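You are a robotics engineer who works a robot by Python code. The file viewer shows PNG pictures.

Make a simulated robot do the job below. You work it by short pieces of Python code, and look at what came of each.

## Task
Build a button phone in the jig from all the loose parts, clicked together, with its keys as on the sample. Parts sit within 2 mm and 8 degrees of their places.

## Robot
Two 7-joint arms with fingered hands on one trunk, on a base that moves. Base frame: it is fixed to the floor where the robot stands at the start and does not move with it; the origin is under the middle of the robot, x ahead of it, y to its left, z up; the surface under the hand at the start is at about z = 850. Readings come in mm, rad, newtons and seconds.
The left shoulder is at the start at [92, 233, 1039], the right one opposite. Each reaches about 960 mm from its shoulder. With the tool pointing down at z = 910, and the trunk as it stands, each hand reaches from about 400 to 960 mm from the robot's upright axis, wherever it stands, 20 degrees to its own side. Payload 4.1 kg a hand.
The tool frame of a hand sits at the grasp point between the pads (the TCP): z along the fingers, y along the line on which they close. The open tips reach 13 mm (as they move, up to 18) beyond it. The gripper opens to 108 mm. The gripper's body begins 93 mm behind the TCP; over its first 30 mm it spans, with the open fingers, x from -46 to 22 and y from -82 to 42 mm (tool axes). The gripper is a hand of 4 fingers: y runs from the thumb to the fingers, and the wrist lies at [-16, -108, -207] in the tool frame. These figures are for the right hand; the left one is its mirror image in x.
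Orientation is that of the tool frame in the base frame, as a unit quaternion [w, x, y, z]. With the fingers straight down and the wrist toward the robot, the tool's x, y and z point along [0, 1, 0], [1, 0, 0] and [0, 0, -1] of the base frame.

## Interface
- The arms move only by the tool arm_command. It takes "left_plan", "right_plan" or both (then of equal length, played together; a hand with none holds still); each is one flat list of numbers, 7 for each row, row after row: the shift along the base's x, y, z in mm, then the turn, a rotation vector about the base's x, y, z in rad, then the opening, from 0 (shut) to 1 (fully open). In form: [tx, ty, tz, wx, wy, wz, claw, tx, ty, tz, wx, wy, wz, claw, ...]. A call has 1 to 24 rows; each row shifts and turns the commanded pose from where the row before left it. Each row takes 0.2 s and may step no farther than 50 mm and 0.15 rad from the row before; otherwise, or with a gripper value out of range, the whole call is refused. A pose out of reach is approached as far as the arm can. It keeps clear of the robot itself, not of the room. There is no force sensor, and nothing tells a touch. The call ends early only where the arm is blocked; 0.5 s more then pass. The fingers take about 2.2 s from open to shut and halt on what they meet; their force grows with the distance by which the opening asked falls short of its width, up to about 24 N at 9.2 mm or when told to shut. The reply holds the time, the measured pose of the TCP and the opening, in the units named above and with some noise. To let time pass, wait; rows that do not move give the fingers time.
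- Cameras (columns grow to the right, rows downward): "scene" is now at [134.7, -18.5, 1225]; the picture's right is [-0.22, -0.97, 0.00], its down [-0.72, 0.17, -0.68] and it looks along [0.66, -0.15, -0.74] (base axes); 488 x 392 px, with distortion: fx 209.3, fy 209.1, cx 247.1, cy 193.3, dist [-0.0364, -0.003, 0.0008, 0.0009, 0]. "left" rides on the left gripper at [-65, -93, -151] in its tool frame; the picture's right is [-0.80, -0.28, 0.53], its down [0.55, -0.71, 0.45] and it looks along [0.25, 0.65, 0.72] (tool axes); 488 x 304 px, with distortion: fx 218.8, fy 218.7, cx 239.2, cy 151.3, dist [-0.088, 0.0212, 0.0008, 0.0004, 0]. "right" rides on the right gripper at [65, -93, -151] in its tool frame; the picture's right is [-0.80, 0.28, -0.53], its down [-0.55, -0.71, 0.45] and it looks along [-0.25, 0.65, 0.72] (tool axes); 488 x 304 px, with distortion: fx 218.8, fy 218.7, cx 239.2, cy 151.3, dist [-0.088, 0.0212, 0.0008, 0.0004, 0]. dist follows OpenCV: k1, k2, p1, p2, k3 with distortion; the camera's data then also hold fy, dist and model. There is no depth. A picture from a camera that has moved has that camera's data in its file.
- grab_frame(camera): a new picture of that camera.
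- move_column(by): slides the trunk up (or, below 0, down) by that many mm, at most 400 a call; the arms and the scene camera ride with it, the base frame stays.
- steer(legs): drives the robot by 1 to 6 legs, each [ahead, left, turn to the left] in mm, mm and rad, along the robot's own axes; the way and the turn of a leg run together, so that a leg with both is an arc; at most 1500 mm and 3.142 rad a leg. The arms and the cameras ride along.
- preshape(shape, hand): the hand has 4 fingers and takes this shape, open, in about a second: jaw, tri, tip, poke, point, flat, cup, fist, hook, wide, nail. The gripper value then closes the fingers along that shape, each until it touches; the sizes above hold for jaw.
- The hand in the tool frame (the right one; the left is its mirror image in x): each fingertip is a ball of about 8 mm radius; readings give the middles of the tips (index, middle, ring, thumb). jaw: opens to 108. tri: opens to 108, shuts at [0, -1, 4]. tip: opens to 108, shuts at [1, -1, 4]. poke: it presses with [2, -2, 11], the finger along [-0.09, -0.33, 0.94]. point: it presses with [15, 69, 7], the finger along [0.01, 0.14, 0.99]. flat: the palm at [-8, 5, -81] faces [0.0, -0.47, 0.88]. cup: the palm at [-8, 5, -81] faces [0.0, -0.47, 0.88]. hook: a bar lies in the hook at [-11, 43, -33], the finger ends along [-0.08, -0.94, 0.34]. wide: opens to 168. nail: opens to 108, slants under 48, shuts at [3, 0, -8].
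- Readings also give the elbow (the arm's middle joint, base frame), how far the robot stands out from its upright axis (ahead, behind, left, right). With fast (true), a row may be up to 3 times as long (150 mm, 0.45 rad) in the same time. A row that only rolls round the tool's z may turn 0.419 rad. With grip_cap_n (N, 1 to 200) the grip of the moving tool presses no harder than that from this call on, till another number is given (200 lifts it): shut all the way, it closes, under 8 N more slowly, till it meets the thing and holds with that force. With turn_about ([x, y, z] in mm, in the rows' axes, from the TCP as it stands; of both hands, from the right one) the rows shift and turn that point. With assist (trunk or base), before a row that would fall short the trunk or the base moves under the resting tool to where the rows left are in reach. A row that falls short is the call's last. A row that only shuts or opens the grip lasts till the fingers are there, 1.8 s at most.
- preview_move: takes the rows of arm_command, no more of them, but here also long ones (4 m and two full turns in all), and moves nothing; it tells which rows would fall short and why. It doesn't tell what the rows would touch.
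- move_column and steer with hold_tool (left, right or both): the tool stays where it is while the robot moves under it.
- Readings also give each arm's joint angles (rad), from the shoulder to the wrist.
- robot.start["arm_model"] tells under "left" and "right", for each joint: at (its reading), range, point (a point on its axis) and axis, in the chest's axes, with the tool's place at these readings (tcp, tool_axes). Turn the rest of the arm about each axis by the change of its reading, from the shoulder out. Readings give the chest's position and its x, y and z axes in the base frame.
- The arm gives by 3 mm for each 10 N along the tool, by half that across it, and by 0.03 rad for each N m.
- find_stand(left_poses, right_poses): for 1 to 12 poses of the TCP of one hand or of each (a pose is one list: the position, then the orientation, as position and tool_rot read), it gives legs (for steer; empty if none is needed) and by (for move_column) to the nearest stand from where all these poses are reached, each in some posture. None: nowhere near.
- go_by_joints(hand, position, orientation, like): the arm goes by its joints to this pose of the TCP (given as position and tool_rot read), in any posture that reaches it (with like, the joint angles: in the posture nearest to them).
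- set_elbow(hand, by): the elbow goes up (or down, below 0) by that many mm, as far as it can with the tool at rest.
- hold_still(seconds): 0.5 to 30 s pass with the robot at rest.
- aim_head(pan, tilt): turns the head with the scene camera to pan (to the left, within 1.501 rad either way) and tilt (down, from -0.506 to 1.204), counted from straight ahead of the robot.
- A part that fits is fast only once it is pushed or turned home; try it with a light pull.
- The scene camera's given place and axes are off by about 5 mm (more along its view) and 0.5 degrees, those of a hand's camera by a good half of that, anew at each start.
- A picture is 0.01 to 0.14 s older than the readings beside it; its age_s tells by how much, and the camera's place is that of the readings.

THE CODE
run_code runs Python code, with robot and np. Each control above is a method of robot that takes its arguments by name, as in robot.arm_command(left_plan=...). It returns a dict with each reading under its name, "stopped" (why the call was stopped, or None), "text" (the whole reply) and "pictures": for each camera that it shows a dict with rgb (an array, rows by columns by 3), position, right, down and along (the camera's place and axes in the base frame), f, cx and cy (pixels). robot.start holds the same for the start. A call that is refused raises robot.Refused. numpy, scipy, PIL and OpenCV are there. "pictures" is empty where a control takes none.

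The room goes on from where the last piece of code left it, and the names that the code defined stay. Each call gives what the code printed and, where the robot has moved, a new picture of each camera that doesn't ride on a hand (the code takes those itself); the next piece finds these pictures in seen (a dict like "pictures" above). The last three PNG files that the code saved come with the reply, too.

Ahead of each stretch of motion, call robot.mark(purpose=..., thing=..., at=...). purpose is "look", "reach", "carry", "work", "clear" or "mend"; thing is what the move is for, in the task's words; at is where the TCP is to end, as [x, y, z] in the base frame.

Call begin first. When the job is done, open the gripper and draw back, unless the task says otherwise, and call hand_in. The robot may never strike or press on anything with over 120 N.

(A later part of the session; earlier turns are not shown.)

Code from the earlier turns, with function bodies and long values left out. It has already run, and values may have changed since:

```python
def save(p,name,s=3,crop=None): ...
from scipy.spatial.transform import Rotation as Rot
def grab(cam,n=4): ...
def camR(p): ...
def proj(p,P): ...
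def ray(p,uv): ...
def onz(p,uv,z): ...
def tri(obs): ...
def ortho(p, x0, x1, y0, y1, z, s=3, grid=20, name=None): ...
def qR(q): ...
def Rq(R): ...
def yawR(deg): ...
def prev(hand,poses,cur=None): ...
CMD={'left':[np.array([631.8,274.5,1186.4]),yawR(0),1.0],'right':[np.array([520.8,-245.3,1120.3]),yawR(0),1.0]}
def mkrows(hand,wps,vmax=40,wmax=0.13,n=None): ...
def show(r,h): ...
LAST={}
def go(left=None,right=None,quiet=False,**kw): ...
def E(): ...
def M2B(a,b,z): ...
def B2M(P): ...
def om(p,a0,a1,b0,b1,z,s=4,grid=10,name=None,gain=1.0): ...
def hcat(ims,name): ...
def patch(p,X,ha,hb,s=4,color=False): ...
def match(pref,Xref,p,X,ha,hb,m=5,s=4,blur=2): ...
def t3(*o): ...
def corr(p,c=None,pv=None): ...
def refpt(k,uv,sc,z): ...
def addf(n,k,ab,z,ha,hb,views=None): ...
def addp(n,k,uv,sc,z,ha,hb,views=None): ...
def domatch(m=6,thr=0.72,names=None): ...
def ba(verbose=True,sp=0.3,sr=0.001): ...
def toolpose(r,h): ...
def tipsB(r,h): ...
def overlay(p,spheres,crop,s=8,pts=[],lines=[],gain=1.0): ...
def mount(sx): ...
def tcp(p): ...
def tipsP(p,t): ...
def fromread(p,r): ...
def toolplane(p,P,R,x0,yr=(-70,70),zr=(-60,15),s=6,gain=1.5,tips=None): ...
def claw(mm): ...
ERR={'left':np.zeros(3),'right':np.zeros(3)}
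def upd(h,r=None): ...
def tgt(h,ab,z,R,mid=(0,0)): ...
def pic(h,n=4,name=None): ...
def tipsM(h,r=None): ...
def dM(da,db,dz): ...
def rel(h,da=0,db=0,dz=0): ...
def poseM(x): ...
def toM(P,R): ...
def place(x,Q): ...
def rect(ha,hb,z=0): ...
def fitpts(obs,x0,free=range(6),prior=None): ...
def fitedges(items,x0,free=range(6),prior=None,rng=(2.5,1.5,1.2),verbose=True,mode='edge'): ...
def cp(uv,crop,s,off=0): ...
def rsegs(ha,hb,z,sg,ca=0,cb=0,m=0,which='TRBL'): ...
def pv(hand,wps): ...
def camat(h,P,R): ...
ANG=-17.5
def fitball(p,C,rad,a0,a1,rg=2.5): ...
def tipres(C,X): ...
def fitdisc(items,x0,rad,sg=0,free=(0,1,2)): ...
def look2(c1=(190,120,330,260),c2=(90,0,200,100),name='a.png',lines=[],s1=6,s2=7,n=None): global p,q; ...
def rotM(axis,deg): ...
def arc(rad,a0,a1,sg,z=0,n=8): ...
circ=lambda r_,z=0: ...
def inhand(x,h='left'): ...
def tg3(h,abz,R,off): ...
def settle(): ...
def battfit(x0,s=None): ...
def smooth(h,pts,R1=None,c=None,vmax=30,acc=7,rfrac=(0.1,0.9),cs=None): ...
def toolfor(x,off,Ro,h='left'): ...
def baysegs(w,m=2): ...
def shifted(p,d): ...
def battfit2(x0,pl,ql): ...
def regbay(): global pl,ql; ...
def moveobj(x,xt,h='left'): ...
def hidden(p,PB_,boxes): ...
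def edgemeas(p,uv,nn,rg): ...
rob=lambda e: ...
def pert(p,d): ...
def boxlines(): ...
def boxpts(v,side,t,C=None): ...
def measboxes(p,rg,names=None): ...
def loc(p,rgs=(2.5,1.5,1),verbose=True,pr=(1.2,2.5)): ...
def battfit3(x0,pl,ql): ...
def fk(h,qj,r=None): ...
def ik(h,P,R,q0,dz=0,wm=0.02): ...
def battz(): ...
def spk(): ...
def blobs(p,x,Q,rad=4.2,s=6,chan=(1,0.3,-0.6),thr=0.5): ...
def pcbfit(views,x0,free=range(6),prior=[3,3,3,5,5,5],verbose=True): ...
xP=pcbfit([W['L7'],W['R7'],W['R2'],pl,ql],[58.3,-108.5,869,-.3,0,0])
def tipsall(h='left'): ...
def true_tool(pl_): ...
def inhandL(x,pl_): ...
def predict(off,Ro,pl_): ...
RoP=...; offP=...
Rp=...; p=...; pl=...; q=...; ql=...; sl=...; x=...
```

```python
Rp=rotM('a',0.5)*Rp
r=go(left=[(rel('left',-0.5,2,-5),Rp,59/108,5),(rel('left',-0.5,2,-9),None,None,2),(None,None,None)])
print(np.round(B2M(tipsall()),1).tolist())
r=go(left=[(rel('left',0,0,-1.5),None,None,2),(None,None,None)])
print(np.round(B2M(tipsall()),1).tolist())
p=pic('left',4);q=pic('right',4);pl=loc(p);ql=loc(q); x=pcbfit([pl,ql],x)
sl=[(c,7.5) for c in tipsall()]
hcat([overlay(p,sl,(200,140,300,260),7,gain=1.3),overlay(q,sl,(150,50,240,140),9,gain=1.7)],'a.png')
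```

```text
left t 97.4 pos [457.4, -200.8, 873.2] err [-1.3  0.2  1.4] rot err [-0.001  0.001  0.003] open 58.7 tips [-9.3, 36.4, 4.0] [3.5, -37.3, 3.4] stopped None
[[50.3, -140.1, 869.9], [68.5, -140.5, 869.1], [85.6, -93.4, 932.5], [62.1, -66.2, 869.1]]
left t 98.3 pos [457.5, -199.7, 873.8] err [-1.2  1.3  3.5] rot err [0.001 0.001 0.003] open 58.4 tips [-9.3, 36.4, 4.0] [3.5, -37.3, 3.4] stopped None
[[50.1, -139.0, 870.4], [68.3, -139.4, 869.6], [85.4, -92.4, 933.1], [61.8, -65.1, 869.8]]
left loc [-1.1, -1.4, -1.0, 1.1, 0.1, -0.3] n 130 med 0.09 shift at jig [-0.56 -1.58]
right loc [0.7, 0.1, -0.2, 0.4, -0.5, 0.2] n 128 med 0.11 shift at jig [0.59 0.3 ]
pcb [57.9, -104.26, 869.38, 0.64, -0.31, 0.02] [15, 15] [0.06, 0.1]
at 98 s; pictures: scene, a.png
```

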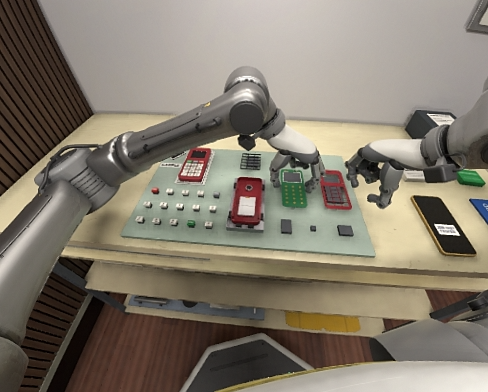

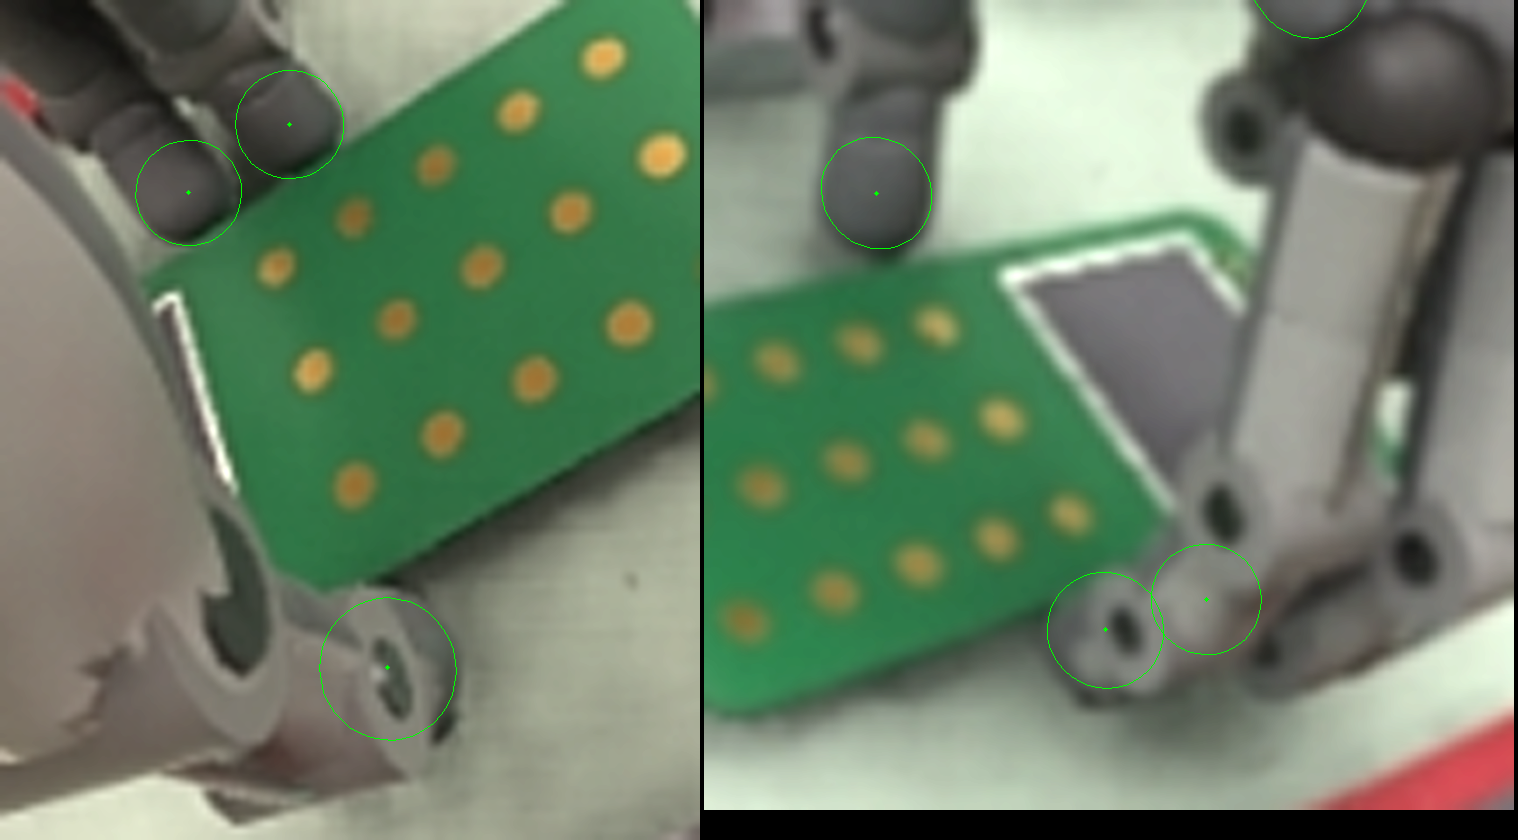

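```python
r=go(left=[(rel('left',0,-0.7,1.0),None,None),(None,None,0.0),(None,None,0.0),(None,None,0.0)],grip_cap_n=3)
print(np.round(B2M(tipsall()),1).tolist())
p=pic('left',3);q=pic('right',3);pl=loc(p);ql=loc(q); x=pcbfit([pl,ql],x); offP,RoP=inhandL(x,pl); print(np.round(offP,2))
r=go(left=[(rel('left',0,0,7),None,0.0,3.5),(None,None,None)])
print(np.round(B2M(tipsall()),1).tolist())
p=pic('left',3);q=pic('right',3);pl=loc(p);ql=loc(q); x1=pcbfit([pl,ql],predict(offP,RoP,pl)); print(np.round(inhandL(x1,pl)[0],2))
sl=[(c,7.5) for c in tipsall()]
hcat([overlay(p,sl,(200,140,300,260),7,gain=1.3),overlay(q,sl,(150,50,240,140),9,gain=1.7)],'a.png')
```

```text
left t 99.6 pos [457.4, -201.7, 873.2] err [-1.1  0.   1.9] rot err [-0.001  0.001  0.003] open 51.7 tips [-8.9, 32.1, 4.4] [3.3, -36.2, 3.4] stopped None
[[50.9, -136.6, 869.4], [67.9, -135.8, 869.7], [87.1, -95.2, 936.8], [62.1, -68.1, 869.1]]
left loc [-1.0, -0.5, 0.0, 1.8, 0.1, -0.0] n 130 med 0.08 shift at jig [-0.94 -0.52]
right loc [0.6, 0.1, -0.2, 0.1, -0.4, 0.3] n 127 med 0.1 shift at jig [0.5  0.18]
pcb [58.09, -101.94, 869.41, -0.17, -0.23, -0.04] [15, 15] [0.07, 0.1]
[-0.28 -2.96  3.57]
left t 100.7 pos [457.3, -202.6, 879.1] err [-1.2 -0.9  0.8] rot err [-0.001  0.001  0.003] open 45.4 tips [-9.9, 29.2, 4.4] [2.8, -30.7, 2.9] stopped None
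[[50.1, -134.6, 875.3], [68.8, -133.6, 875.3], [86.3, -95.7, 942.1], [61.9, -74.5, 875.6]]
left loc [-0.8, -0.1, 0.7, 0.7, 1.0, 0.1] n 131 med 0.09 shift at jig [-0.93 -0.22]
right loc [0.5, 0.1, -0.2, 0.1, -0.9, 0.4] n 127 med 0.12 shift at jig [0.48 0.26]
pcb [58.2, -100.19, 869.79, -0.23, -0.24, -1.49] [14, 14] [0.07, 0.1]
[-0.36 -5.44  9.76]
at 101 s; pictures: scene, a.png
```

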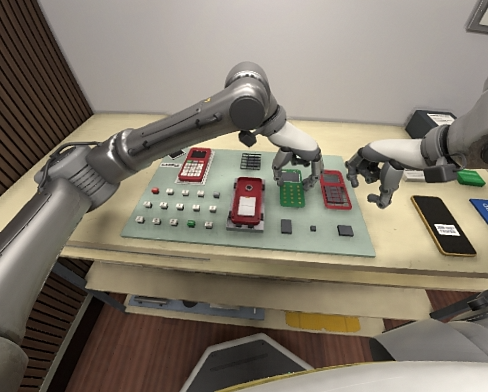

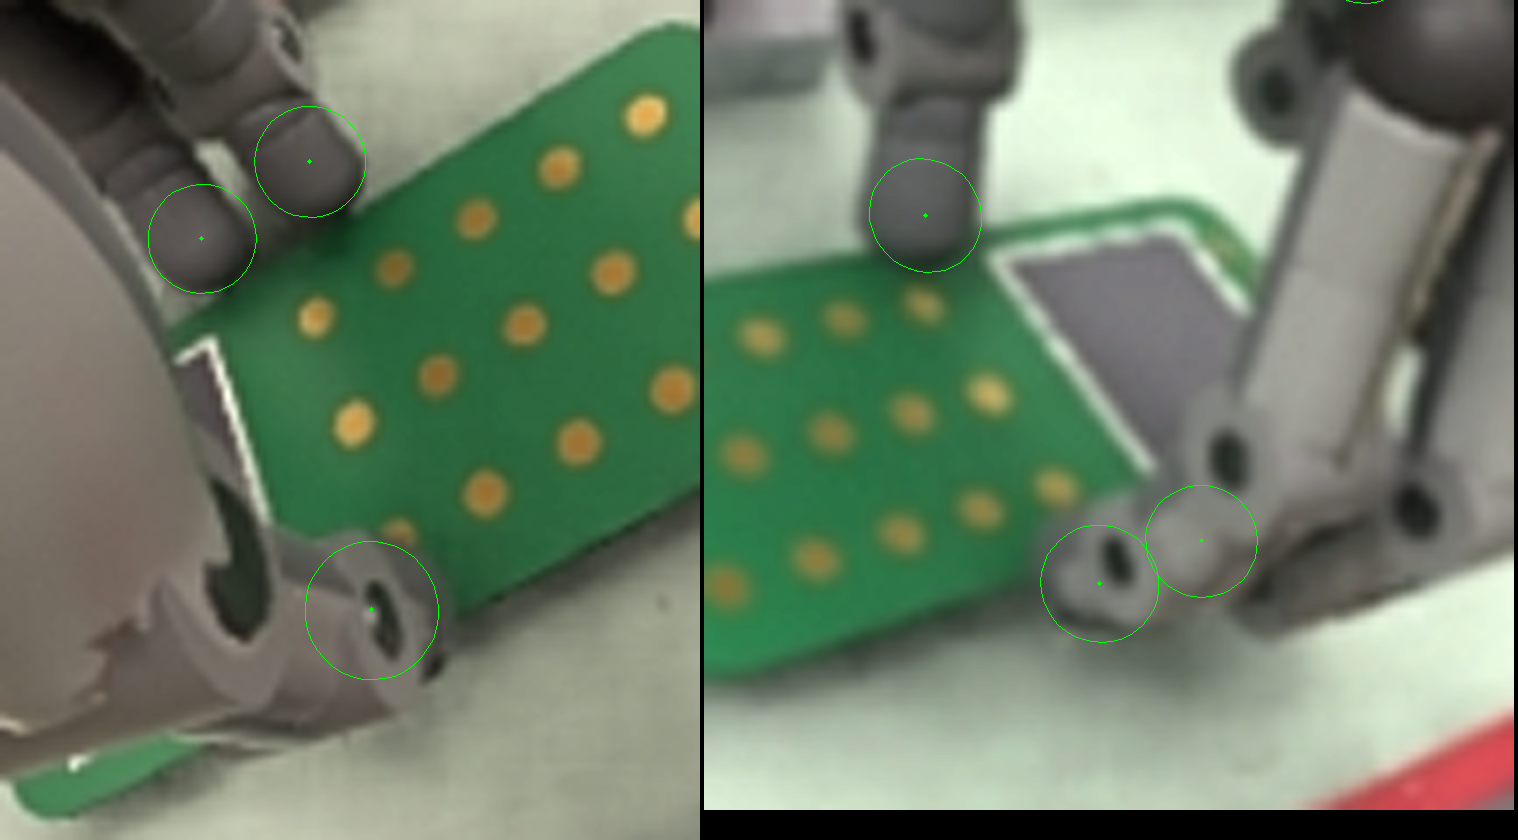

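```python
z0=CMD['left'][0][2]; print(np.round(B2M(CMD['left'][0]),1))
r=go(left=[(rel('left',0,1,2),None,61/108),(rel('left',0,2.5,-2),None,None,4),(rel('left',0,2.5,-7.0),None,None,2.5),(None,None,None)])
print(np.round(B2M(tipsall()),1).tolist())
r=go(left=[(None,None,0.0),(None,None,0.0),(None,None,0.0)],grip_cap_n=9)
print(np.round(B2M(tipsall()),1).tolist())
p=pic('left',3);q=pic('right',3);pl=loc(p);ql=loc(q); x=pcbfit([pl,ql],[58.2,-100.2,869.4,-.2,0,0]); offP,RoP=inhandL(x,pl); print(np.round(offP,2))
sl=[(c,7.5) for c in tipsall()]
hcat([overlay(p,sl,(200,140,300,260),7,gain=1.3),overlay(q,sl,(150,50,240,140),9,gain=1.7)],'a.png')
```

```text
[  60.4 -104.   878.3]
left t 102.1 pos [458.1, -198.8, 872.8] err [-1.2  0.5  1.5] rot err [-0.001  0.001  0.003] open 60.2 tips [-8.9, 38.2, 3.9] [3.9, -38.6, 2.2] stopped None
[[50.8, -139.7, 869.6], [69.6, -138.9, 869.7], [85.9, -91.7, 932.7], [62.5, -62.7, 869.9]]
left t 103.8 pos [457.6, -198.4, 875.0] err [-1.7  0.9  3.7] rot err [-0.001  0.001  0.003] open 50.4 tips [-9.4, 32.2, 4.0] [3.0, -35.1, 3.1] stopped None
[[49.6, -133.5, 871.6], [68.4, -134.4, 871.0], [85.5, -92.1, 942.9], [61.1, -66.0, 871.3]]
left loc [-0.7, -1.2, -0.9, 0.9, -0.1, -0.1] n 132 med 0.09 shift at jig [-0.29 -1.29]
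right loc [0.7, 0.1, -0.3, 0.3, -0.3, -0.5] n 134 med 0.12 shift at jig [0.66 0.18]
pcb [57.96, -100.45, 869.32, -0.54, -0.16, -0.03] [15, 15] [0.08, 0.11]
[-0.21 -2.01  4.64]
at 104 s; pictures: scene, a.png
```

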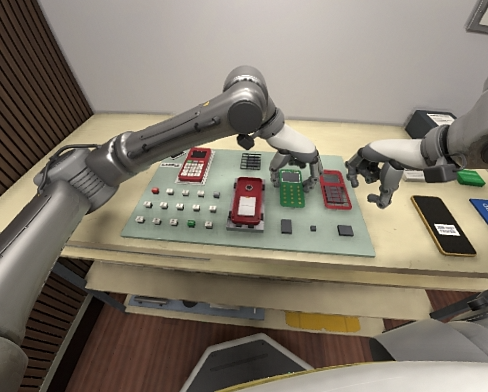

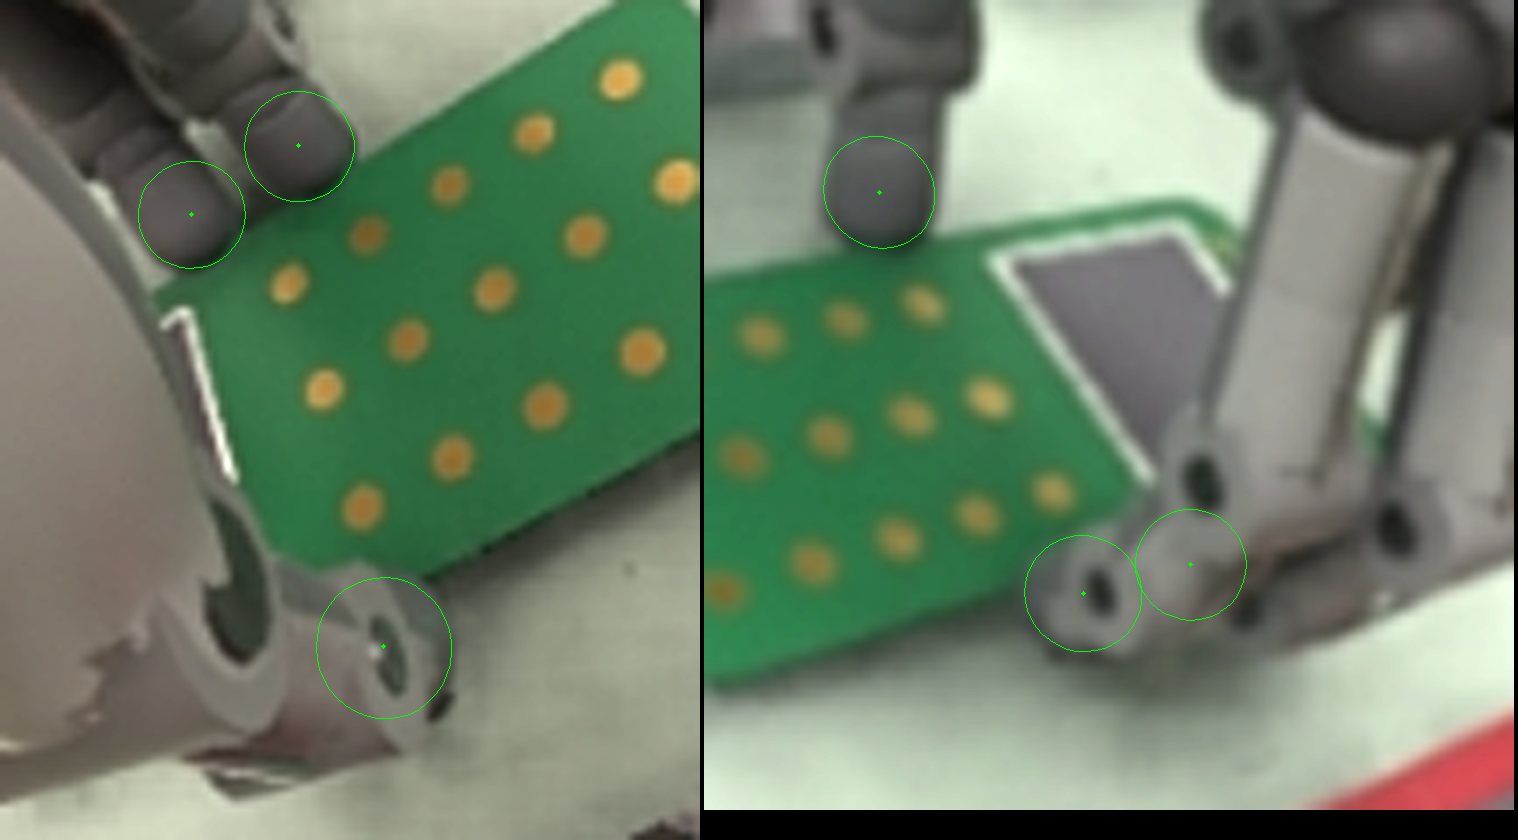

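```python
r=go(left=[(rel('left',0,0,7),None,0.0,2.4),(None,None,None)])
print(np.round(B2M(tipsall()),1).tolist())
p=pic('left',3);q=pic('right',3);pl=loc(p);ql=loc(q); x1=pcbfit([pl,ql],(x+predict(offP,RoP,pl))/2); print(np.round(inhandL(x1,pl)[0],2))
sl=[(c,7.5) for c in tipsall()]
hcat([overlay(p,sl,(200,140,300,260),7,gain=1.3),overlay(q,sl,(150,50,240,140),9,gain=1.7)],'a.png')
```

```text
left t 105.1 pos [456.3, -200.0, 879.2] err [-3.  -0.7  0.9] rot err [-0.001  0.001  0.003] open 40.9 tips [-9.8, 25.9, 4.2] [2.4, -27.7, 1.8] stopped None
[[48.4, -129.1, 875.5], [67.7, -132.2, 876.0], [84.6, -95.9, 947.6], [59.8, -75.3, 876.9]]
left loc [0.8, 0.5, 0.5, 1.0, -0.8, -0.3] n 132 med 0.09 shift at jig [0.64 0.86]
right loc [0.6, 0.1, -0.3, 0.3, -0.6, 0.1] n 134 med 0.12 shift at jig [0.56 0.22]
pcb [57.93, -100.58, 869.87, -0.88, 0.29, -0.64] [14, 14] [0.07, 0.07]
[-0.49 -1.79  9.69]
at 105 s; pictures: scene, a.png
```

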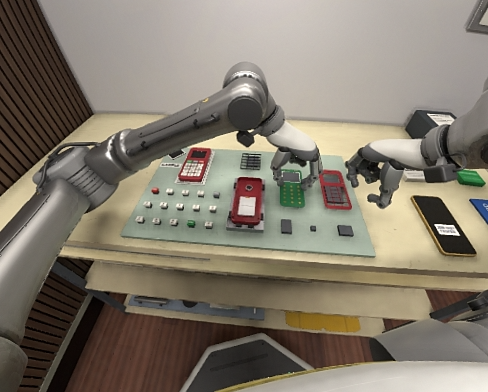

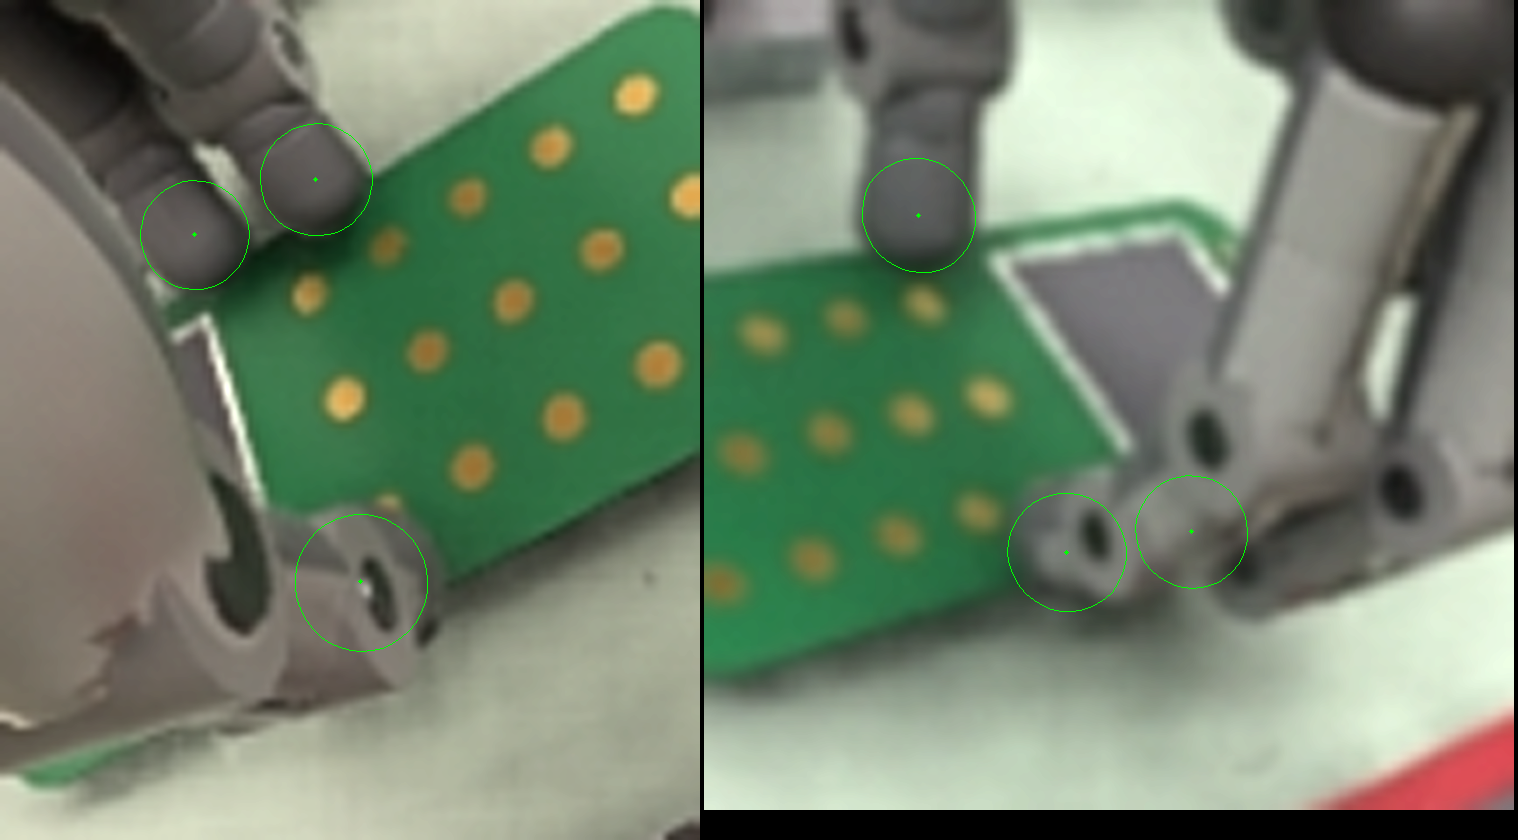

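```python
r=go(left=[(None,None,58/108),(rel('left',0,0,20),yawR(ANG-90.6),None,10)])
r=robot.preshape(shape='nail',hand='left'); LAST['r']=r; CMD['left'][2]=1.0
r=go(left=[(rel('left',0,0,-6),None,55/108),(None,None,None)])
p=pic('left',3);q=pic('right',6);pl=loc(p);ql=loc(q); x=pcbfit([pl,ql],[58,-100.6,869.3,-.8,0,0])
print(np.round(B2M(tipsall()),1).tolist())
sl=[(c,7.5) for c in tipsall()]
hcat([overlay(p,sl,(190,130,300,280),5,gain=1.3),toolplane(corr(grab('scene',8)),*toolpose(r,'left'),0,yr=(-70,70),zr=(-50,20),s=7,gain=1.2,tips=[r['left_fingertips'][i] for i in(0,3)])],'a.png')
```

```text
left t 106.8 pos [456.6, -199.3, 900.4] err [-2.7  0.   2.1] rot err [-0.005  0.007  0.003] open 58.3 tips [-8.8, 37.5, 3.5] [3.2, -37.3, 2.3] stopped None
left t 108.9 pos [455.6, -199.5, 893.3] err [-3.7 -0.2  1. ] rot err [-0.005  0.007  0.003] open 73.7 tips [-0.2, 38.9, 0.0] [4.9, -47.7, 3.3] stopped None
left loc [0.3, -0.7, 0.1, 1.9, -1.0, 0.5] n 139 med 0.08 shift at jig [ 0.55 -0.25]
right loc [0.6, 0.1, -0.3, 0.1, -0.9, 0.3] n 127 med 0.11 shift at jig [0.58 0.22]
pcb [57.55, -94.6, 869.46, -0.83, -0.17, -0.04] [10, 10] [0.06, 0.06]
[[56.5, -141.7, 893.6], [67.0, -98.4, 944.6], [84.3, -95.6, 954.3], [62.2, -55.1, 889.6]]
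at 109 s; pictures: scene, a.png
```

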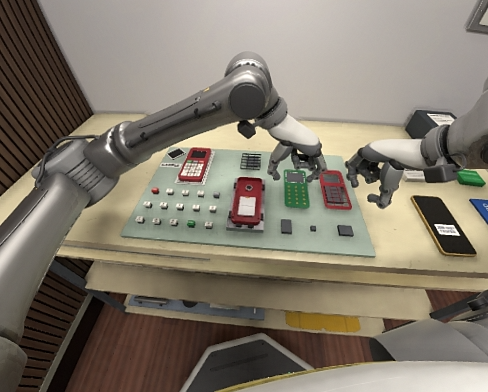

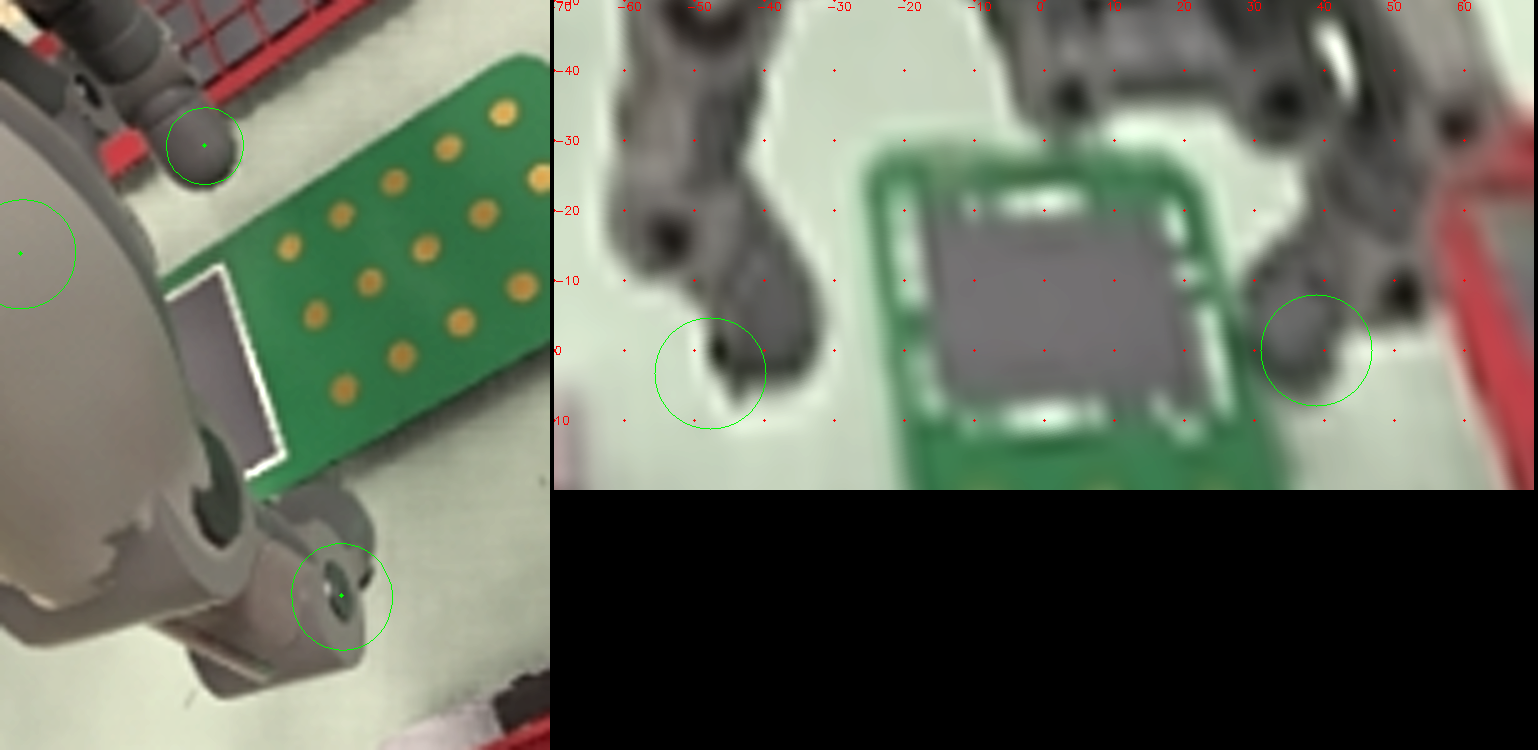

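```python
r=robot.hold_still(seconds=0.7);LAST['r']=r;show(r,'left')
p=pic('left',3);q=pic('right',6);pl=loc(p);ql=loc(q); x=pcbfit([pl,ql],[57.6,-94.6,869.3,-.8,0,0]);xP3=x
print(np.round(B2M(tipsall()),1).tolist())
sl=[(c,7.5) for c in tipsall()]
hcat([overlay(p,sl,(190,130,300,280),5,gain=1.3),toolplane(corr(grab('scene',8)),*toolpose(r,'left'),0,yr=(-70,70),zr=(-50,20),s=7,gain=1.2,tips=[r['left_fingertips'][i] for i in(0,3)])],'a.png')
```

```text
left t 109.9 pos [456.0, -199.2, 893.2] err [-3.3  0.1  0.9] rot err [-0.005  0.007  0.003] open 55.7 tips [0.0, 34.4, -4.9] [3.1, -36.4, -4.5] stopped None
left loc [0.2, -0.8, 0.3, 1.8, -1.0, 0.5] n 144 med 0.09 shift at jig [ 0.46 -0.37]
right loc [0.6, 0.1, -0.2, 0.2, -0.8, 0.4] n 124 med 0.09 shift at jig [0.5 0.3]
pcb [57.52, -94.61, 869.51, -0.82, -0.22, -0.01] [10, 10] [0.07, 0.05]
[[57.0, -136.7, 898.3], [67.3, -98.0, 944.5], [84.4, -94.1, 953.1], [60.7, -66.0, 897.4]]
at 110 s; pictures: scene, a.png
```

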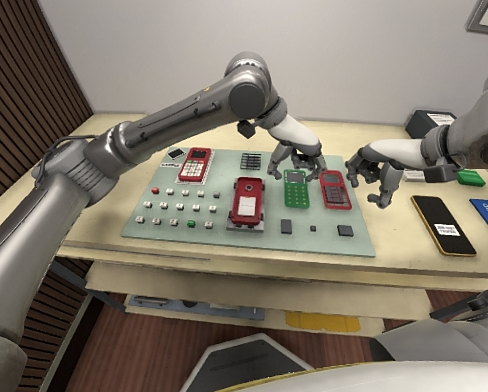

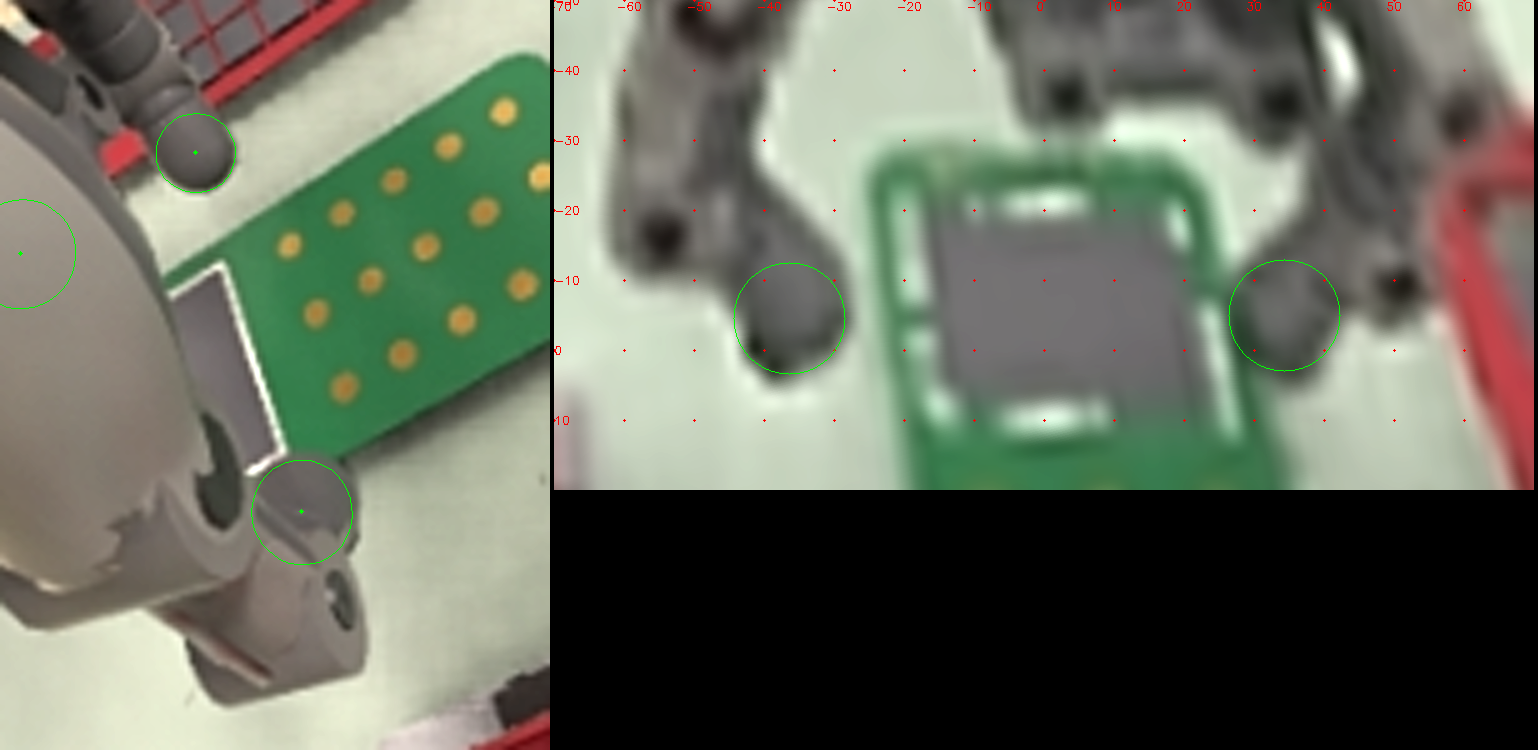

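```python
def tgtrue(abz,R,off,pl_):
    "commanded position that brings tool point off to mat point abz, using the registered picture"
    P,_=true_tool(pl_); return M2B(*abz)-R.apply(off)+(CMD['left'][0]-P)
Rp=yawR(ANG-90+xP3[3])
P=tgtrue((xP3[0]+0.5,xP3[1],867.4),Rp,[1.5,-0.6,0],pl)
robot.mark(purpose='mend',thing='circuit board',at=[float(v) for v in M2B(xP3[0],xP3[1],867)])
r=go(left=[(P+[0,0,14],Rp,58.5/108,8),(P+[0,0,7],None,None,7),(None,None,None)])
p=pic('left',3);pl=loc(p); Pt,_=true_tool(pl); print(np.round(B2M(Pt),1))
P=tgtrue((xP3[0]+0.5,xP3[1],867.4),Rp,[1.5,-0.6,0],pl)
r=go(left=[(P,None,None,3.6),(None,None,None)])
p=pic('left',3);q=pic('right',4);pl=loc(p);ql=loc(q); x=pcbfit([pl,ql],xP3); print(np.round(B2M(true_tool(pl)[0]),1),np.round(inhandL(x,pl)[0],2))
sl=[(c,7.5) for c in tipsall()]
hcat([overlay(p,sl,(200,140,300,260),7,gain=1.3),overlay(q,sl,(150,50,240,140),9,gain=1.7)],'a.png')
```

```text
left t 110.9 pos [459.4, -191.6, 875.8] err [-0.9  0.2  2.4] rot err [-0.005 -0.003 -0.002] open 57.3 tips [0.2, 37.5, -2.4] [2.9, -37.7, -4.0] stopped None
left loc [-1.3, -0.4, -1.1, 1.1, 0.2, -0.5] n 130 med 0.1 shift at jig [-1.09 -0.56]
[ 57.  -94.7 874.6]
left t 111.8 pos [457.7, -193.0, 869.5] err [-2.  -0.9  3.3] rot err [-0.009 -0.003 -0.002] open 57.2 tips [0.2, 37.5, -2.4] [2.9, -37.7, -4.0] stopped None
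left loc [-0.8, 0.6, 0.0, 0.5, 0.9, 0.5] n 126 med 0.1 shift at jig [-1.09  0.32]
right loc [0.6, 0.1, -0.0, 1.5, -0.6, -0.6] n 128 med 0.12 shift at jig [0.87 0.87]
pcb [57.42, -98.0, 880.94, -0.87, -0.18, 25.05] [10, 10] [0.07, 0.1]
[ 56.  -95.6 869.4] [  1.53   2.48 -11.47]
at 112 s; pictures: scene, a.png
```

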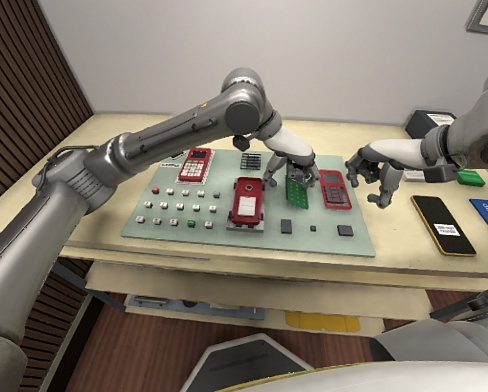

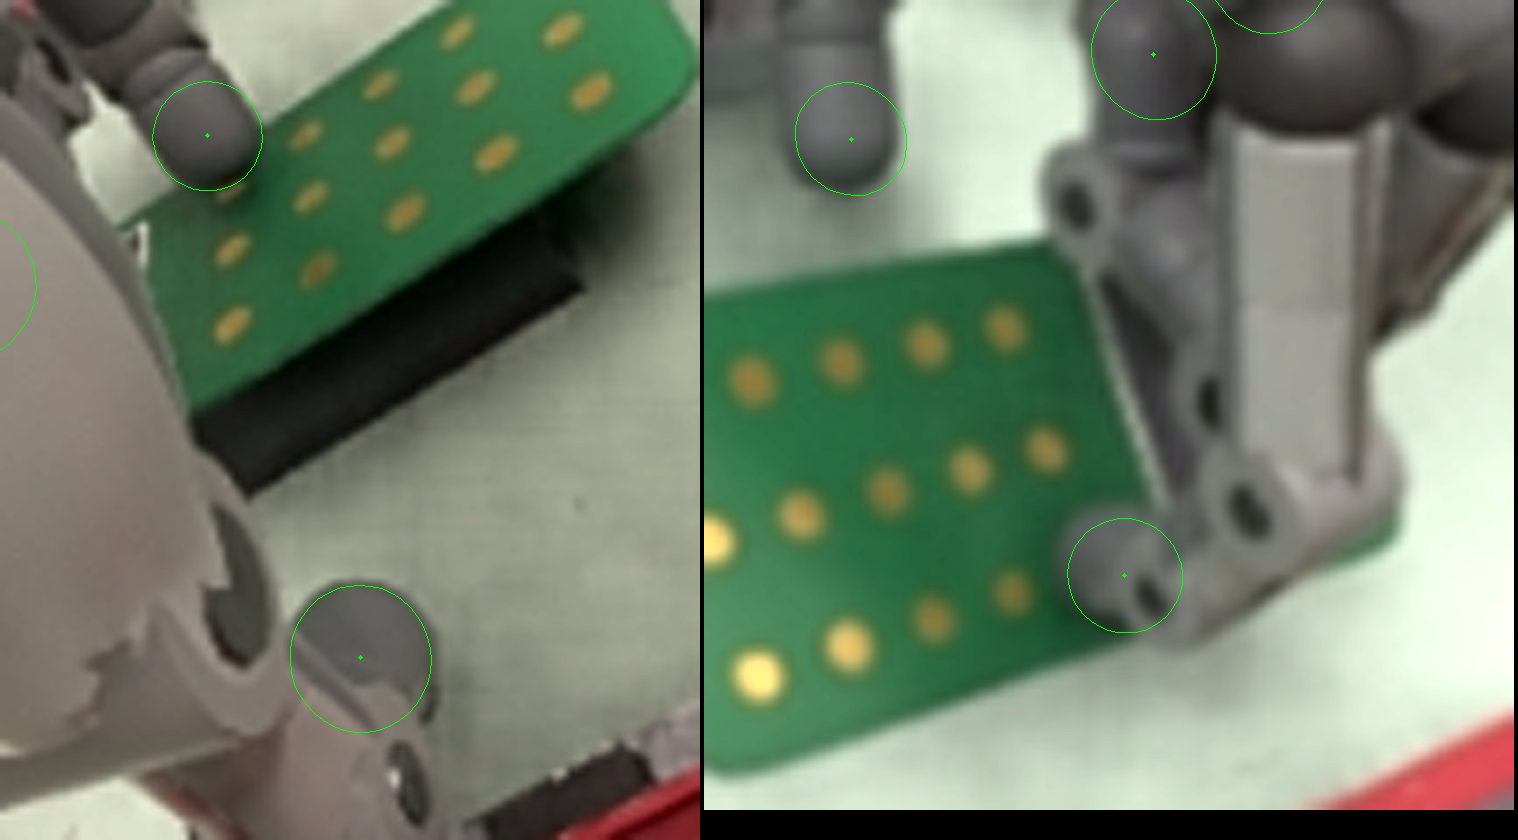

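```python
r=go(left=[(rel('left',0,0,15),None,None,2.5),(None,None,None)])
p=pic('left',3);q=pic('right',4);pl=loc(p);ql=loc(q)
for b0 in (-111,-94.6): x=pcbfit([pl,ql],[57.5,b0,869.3,-.8,0,0])
hcat([om(x_,-15,135,-160,-55,869.3,4.5,10,gain=g) for x_,g in ((pl,1.2),(ql,1.3),(corr(grab('scene')),1))],'a.png')
```

```text
left t 113.3 pos [457.1, -193.6, 882.6] err [-2.6 -1.5  1.4] rot err [ 0.002 -0.002  0.   ] open 58.8 tips [0.1, 37.1, -1.6] [2.9, -37.7, -4.0] stopped None
left loc [0.5, 0.9, -0.4, 0.2, 0.0, -2.2] n 134 med 0.11 shift at jig [0.19 1.02]
right loc [0.6, 0.0, -0.3, 0.3, -0.4, -0.2] n 129 med 0.11 shift at jig [0.59 0.07]
pcb [57.37, -111.33, 869.4, -0.84, -0.19, -0.06] [15, 14] [0.09, 0.08]
pcb [57.61, -94.74, 869.39, -0.77, -0.13, 0.21] [10, 10] [0.1, 0.06]
at 113 s; pictures: scene, a.png
```

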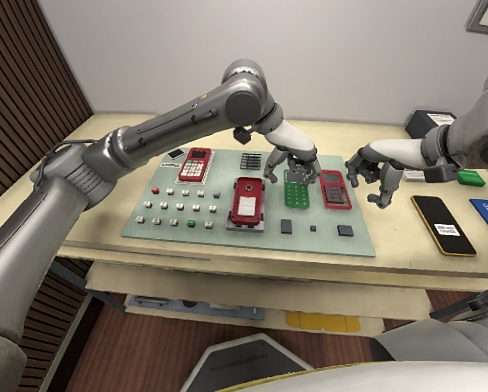

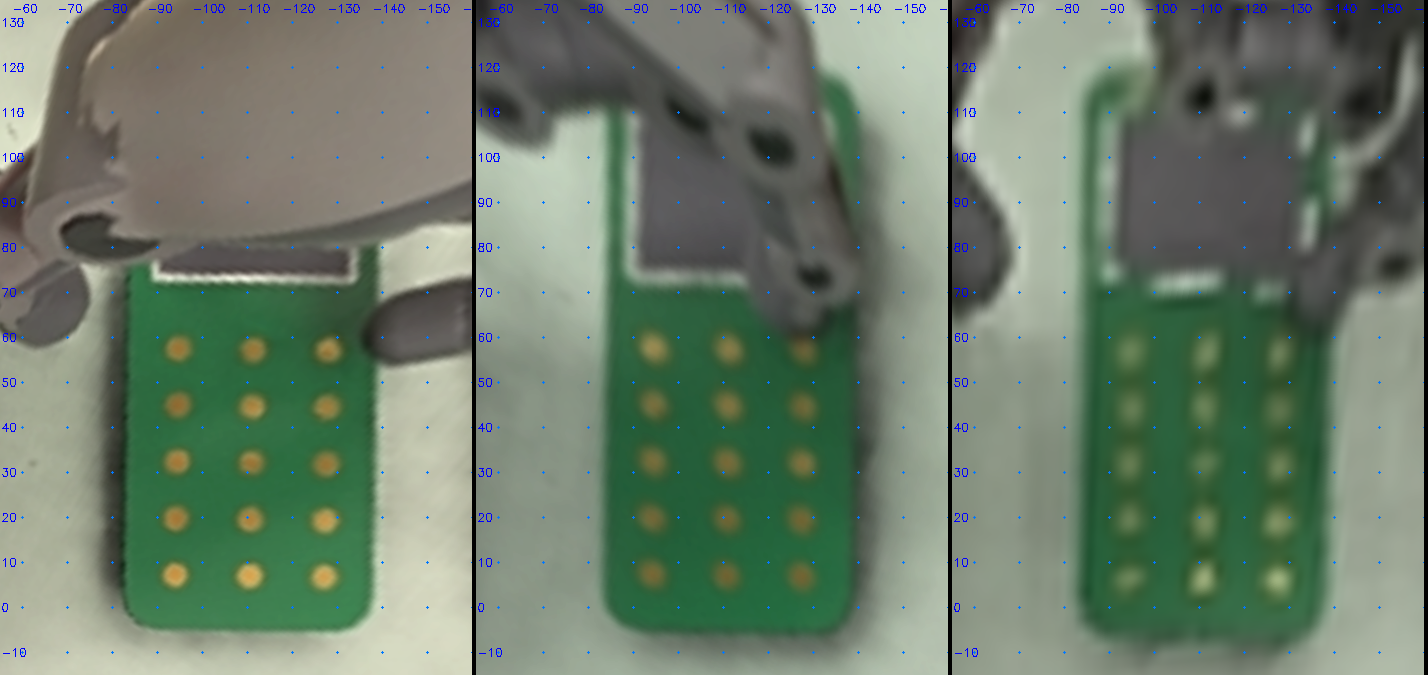

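```python
xP3=pcbfit([pl,ql],[57.5,-111.3,869.3,-.8,0,0])
P=tgtrue((xP3[0]+0.5,xP3[1],868.2),Rp,[1.5,-0.4,0],pl)
r=go(left=[(P+[0,0,12],Rp,None,9),(P+[0,0,4],None,None,4),(P,None,None,2),(None,None,None)])
p=pic('left',3);q=pic('right',4);pl=loc(p);ql=loc(q); x=pcbfit([pl,ql],xP3); print(np.round(B2M(true_tool(pl)[0]),1),np.round(inhandL(x,pl)[0],2))
sl=[(c,7.5) for c in tipsall()]
hcat([overlay(p,sl,(200,140,300,260),7,gain=1.3),overlay(q,sl,(150,60,240,150),9,gain=1.7)],'a.png')
```

```text
pcb [57.37, -111.33, 869.4, -0.84, -0.19, -0.06] [15, 14] [0.09, 0.08]
left t 114.8 pos [453.2, -208.2, 869.6] err [-1.5 -1.1  2.3] rot err [ 0.002 -0.002  0.   ] open 58.8 tips [0.1, 37.1, -1.6] [2.9, -37.7, -4.0] stopped None
left loc [-0.1, 1.1, -0.6, 0.5, 0.8, -1.9] n 138 med 0.11 shift at jig [-0.49  1.05]
right loc [0.6, 0.1, -0.2, 0.1, -0.7, 0.4] n 125 med 0.11 shift at jig [0.54 0.33]
pcb [57.37, -111.24, 869.38, -0.82, -0.15, -0.05] [15, 15] [0.06, 0.07]
[  56.6 -110.8  868.9] [ 0.82  0.41 -0.45]
at 115 s; pictures: scene, a.png
```

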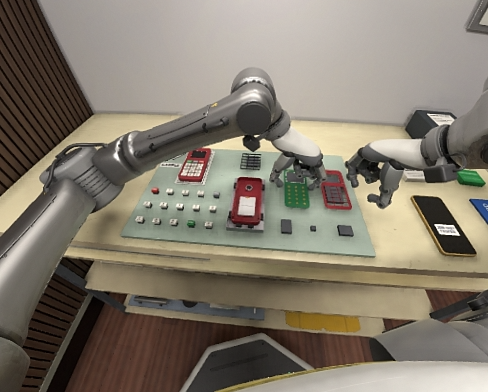

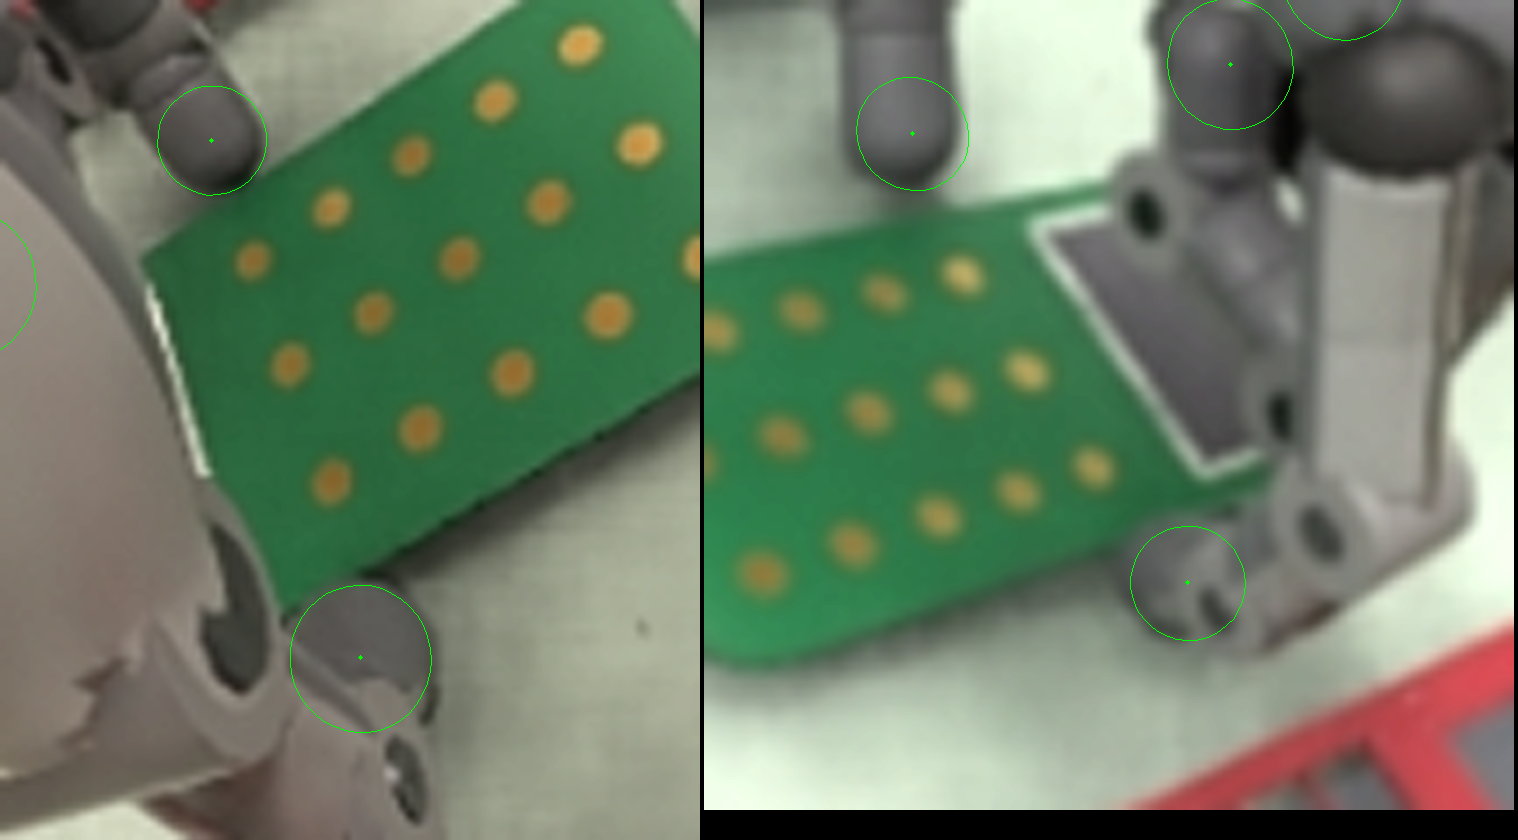

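```python
r=go(left=[(rel('left',0,-0.5,-0.5),None,53/108),(rel('left',0,-0.5,-1.8),None,None),(None,None,0.0),(None,None,0.0),(None,None,0.0)],grip_cap_n=5)
p=pic('left',3);q=pic('right',4);pl=loc(p);ql=loc(q); x=pcbfit([pl,ql],xP3); offP,RoP=inhandL(x,pl); print(np.round(B2M(true_tool(pl)[0]),1),np.round(offP,2))
sl=[(c,7.5) for c in tipsall()]
hcat([overlay(p,sl,(200,140,300,260),7,gain=1.3),overlay(q,sl,(150,60,240,150),9,gain=1.7)],'a.png')
```

```text
left t 116.7 pos [452.4, -207.9, 868.4] err [-2.1 -0.3  2.9] rot err [ 0.002 -0.002  0.   ] open 52.8 tips [-0.3, 31.1, -4.6] [1.7, -31.9, -6.8] stopped None
left loc [0.4, 0.1, -1.1, -0.1, 0.4, -2.3] n 135 med 0.1 shift at jig [0.4  0.09]
right loc [0.5, 0.1, -0.3, 0.3, -1.1, 0.2] n 125 med 0.1 shift at jig [0.57 0.32]
pcb [57.24, -110.41, 869.49, -1.05, -0.29, -0.15] [15, 15] [0.04, 0.09]
[  56.5 -111.7  867.3] [ 0.7  -1.3  -2.14]
at 117 s; pictures: scene, a.png
```

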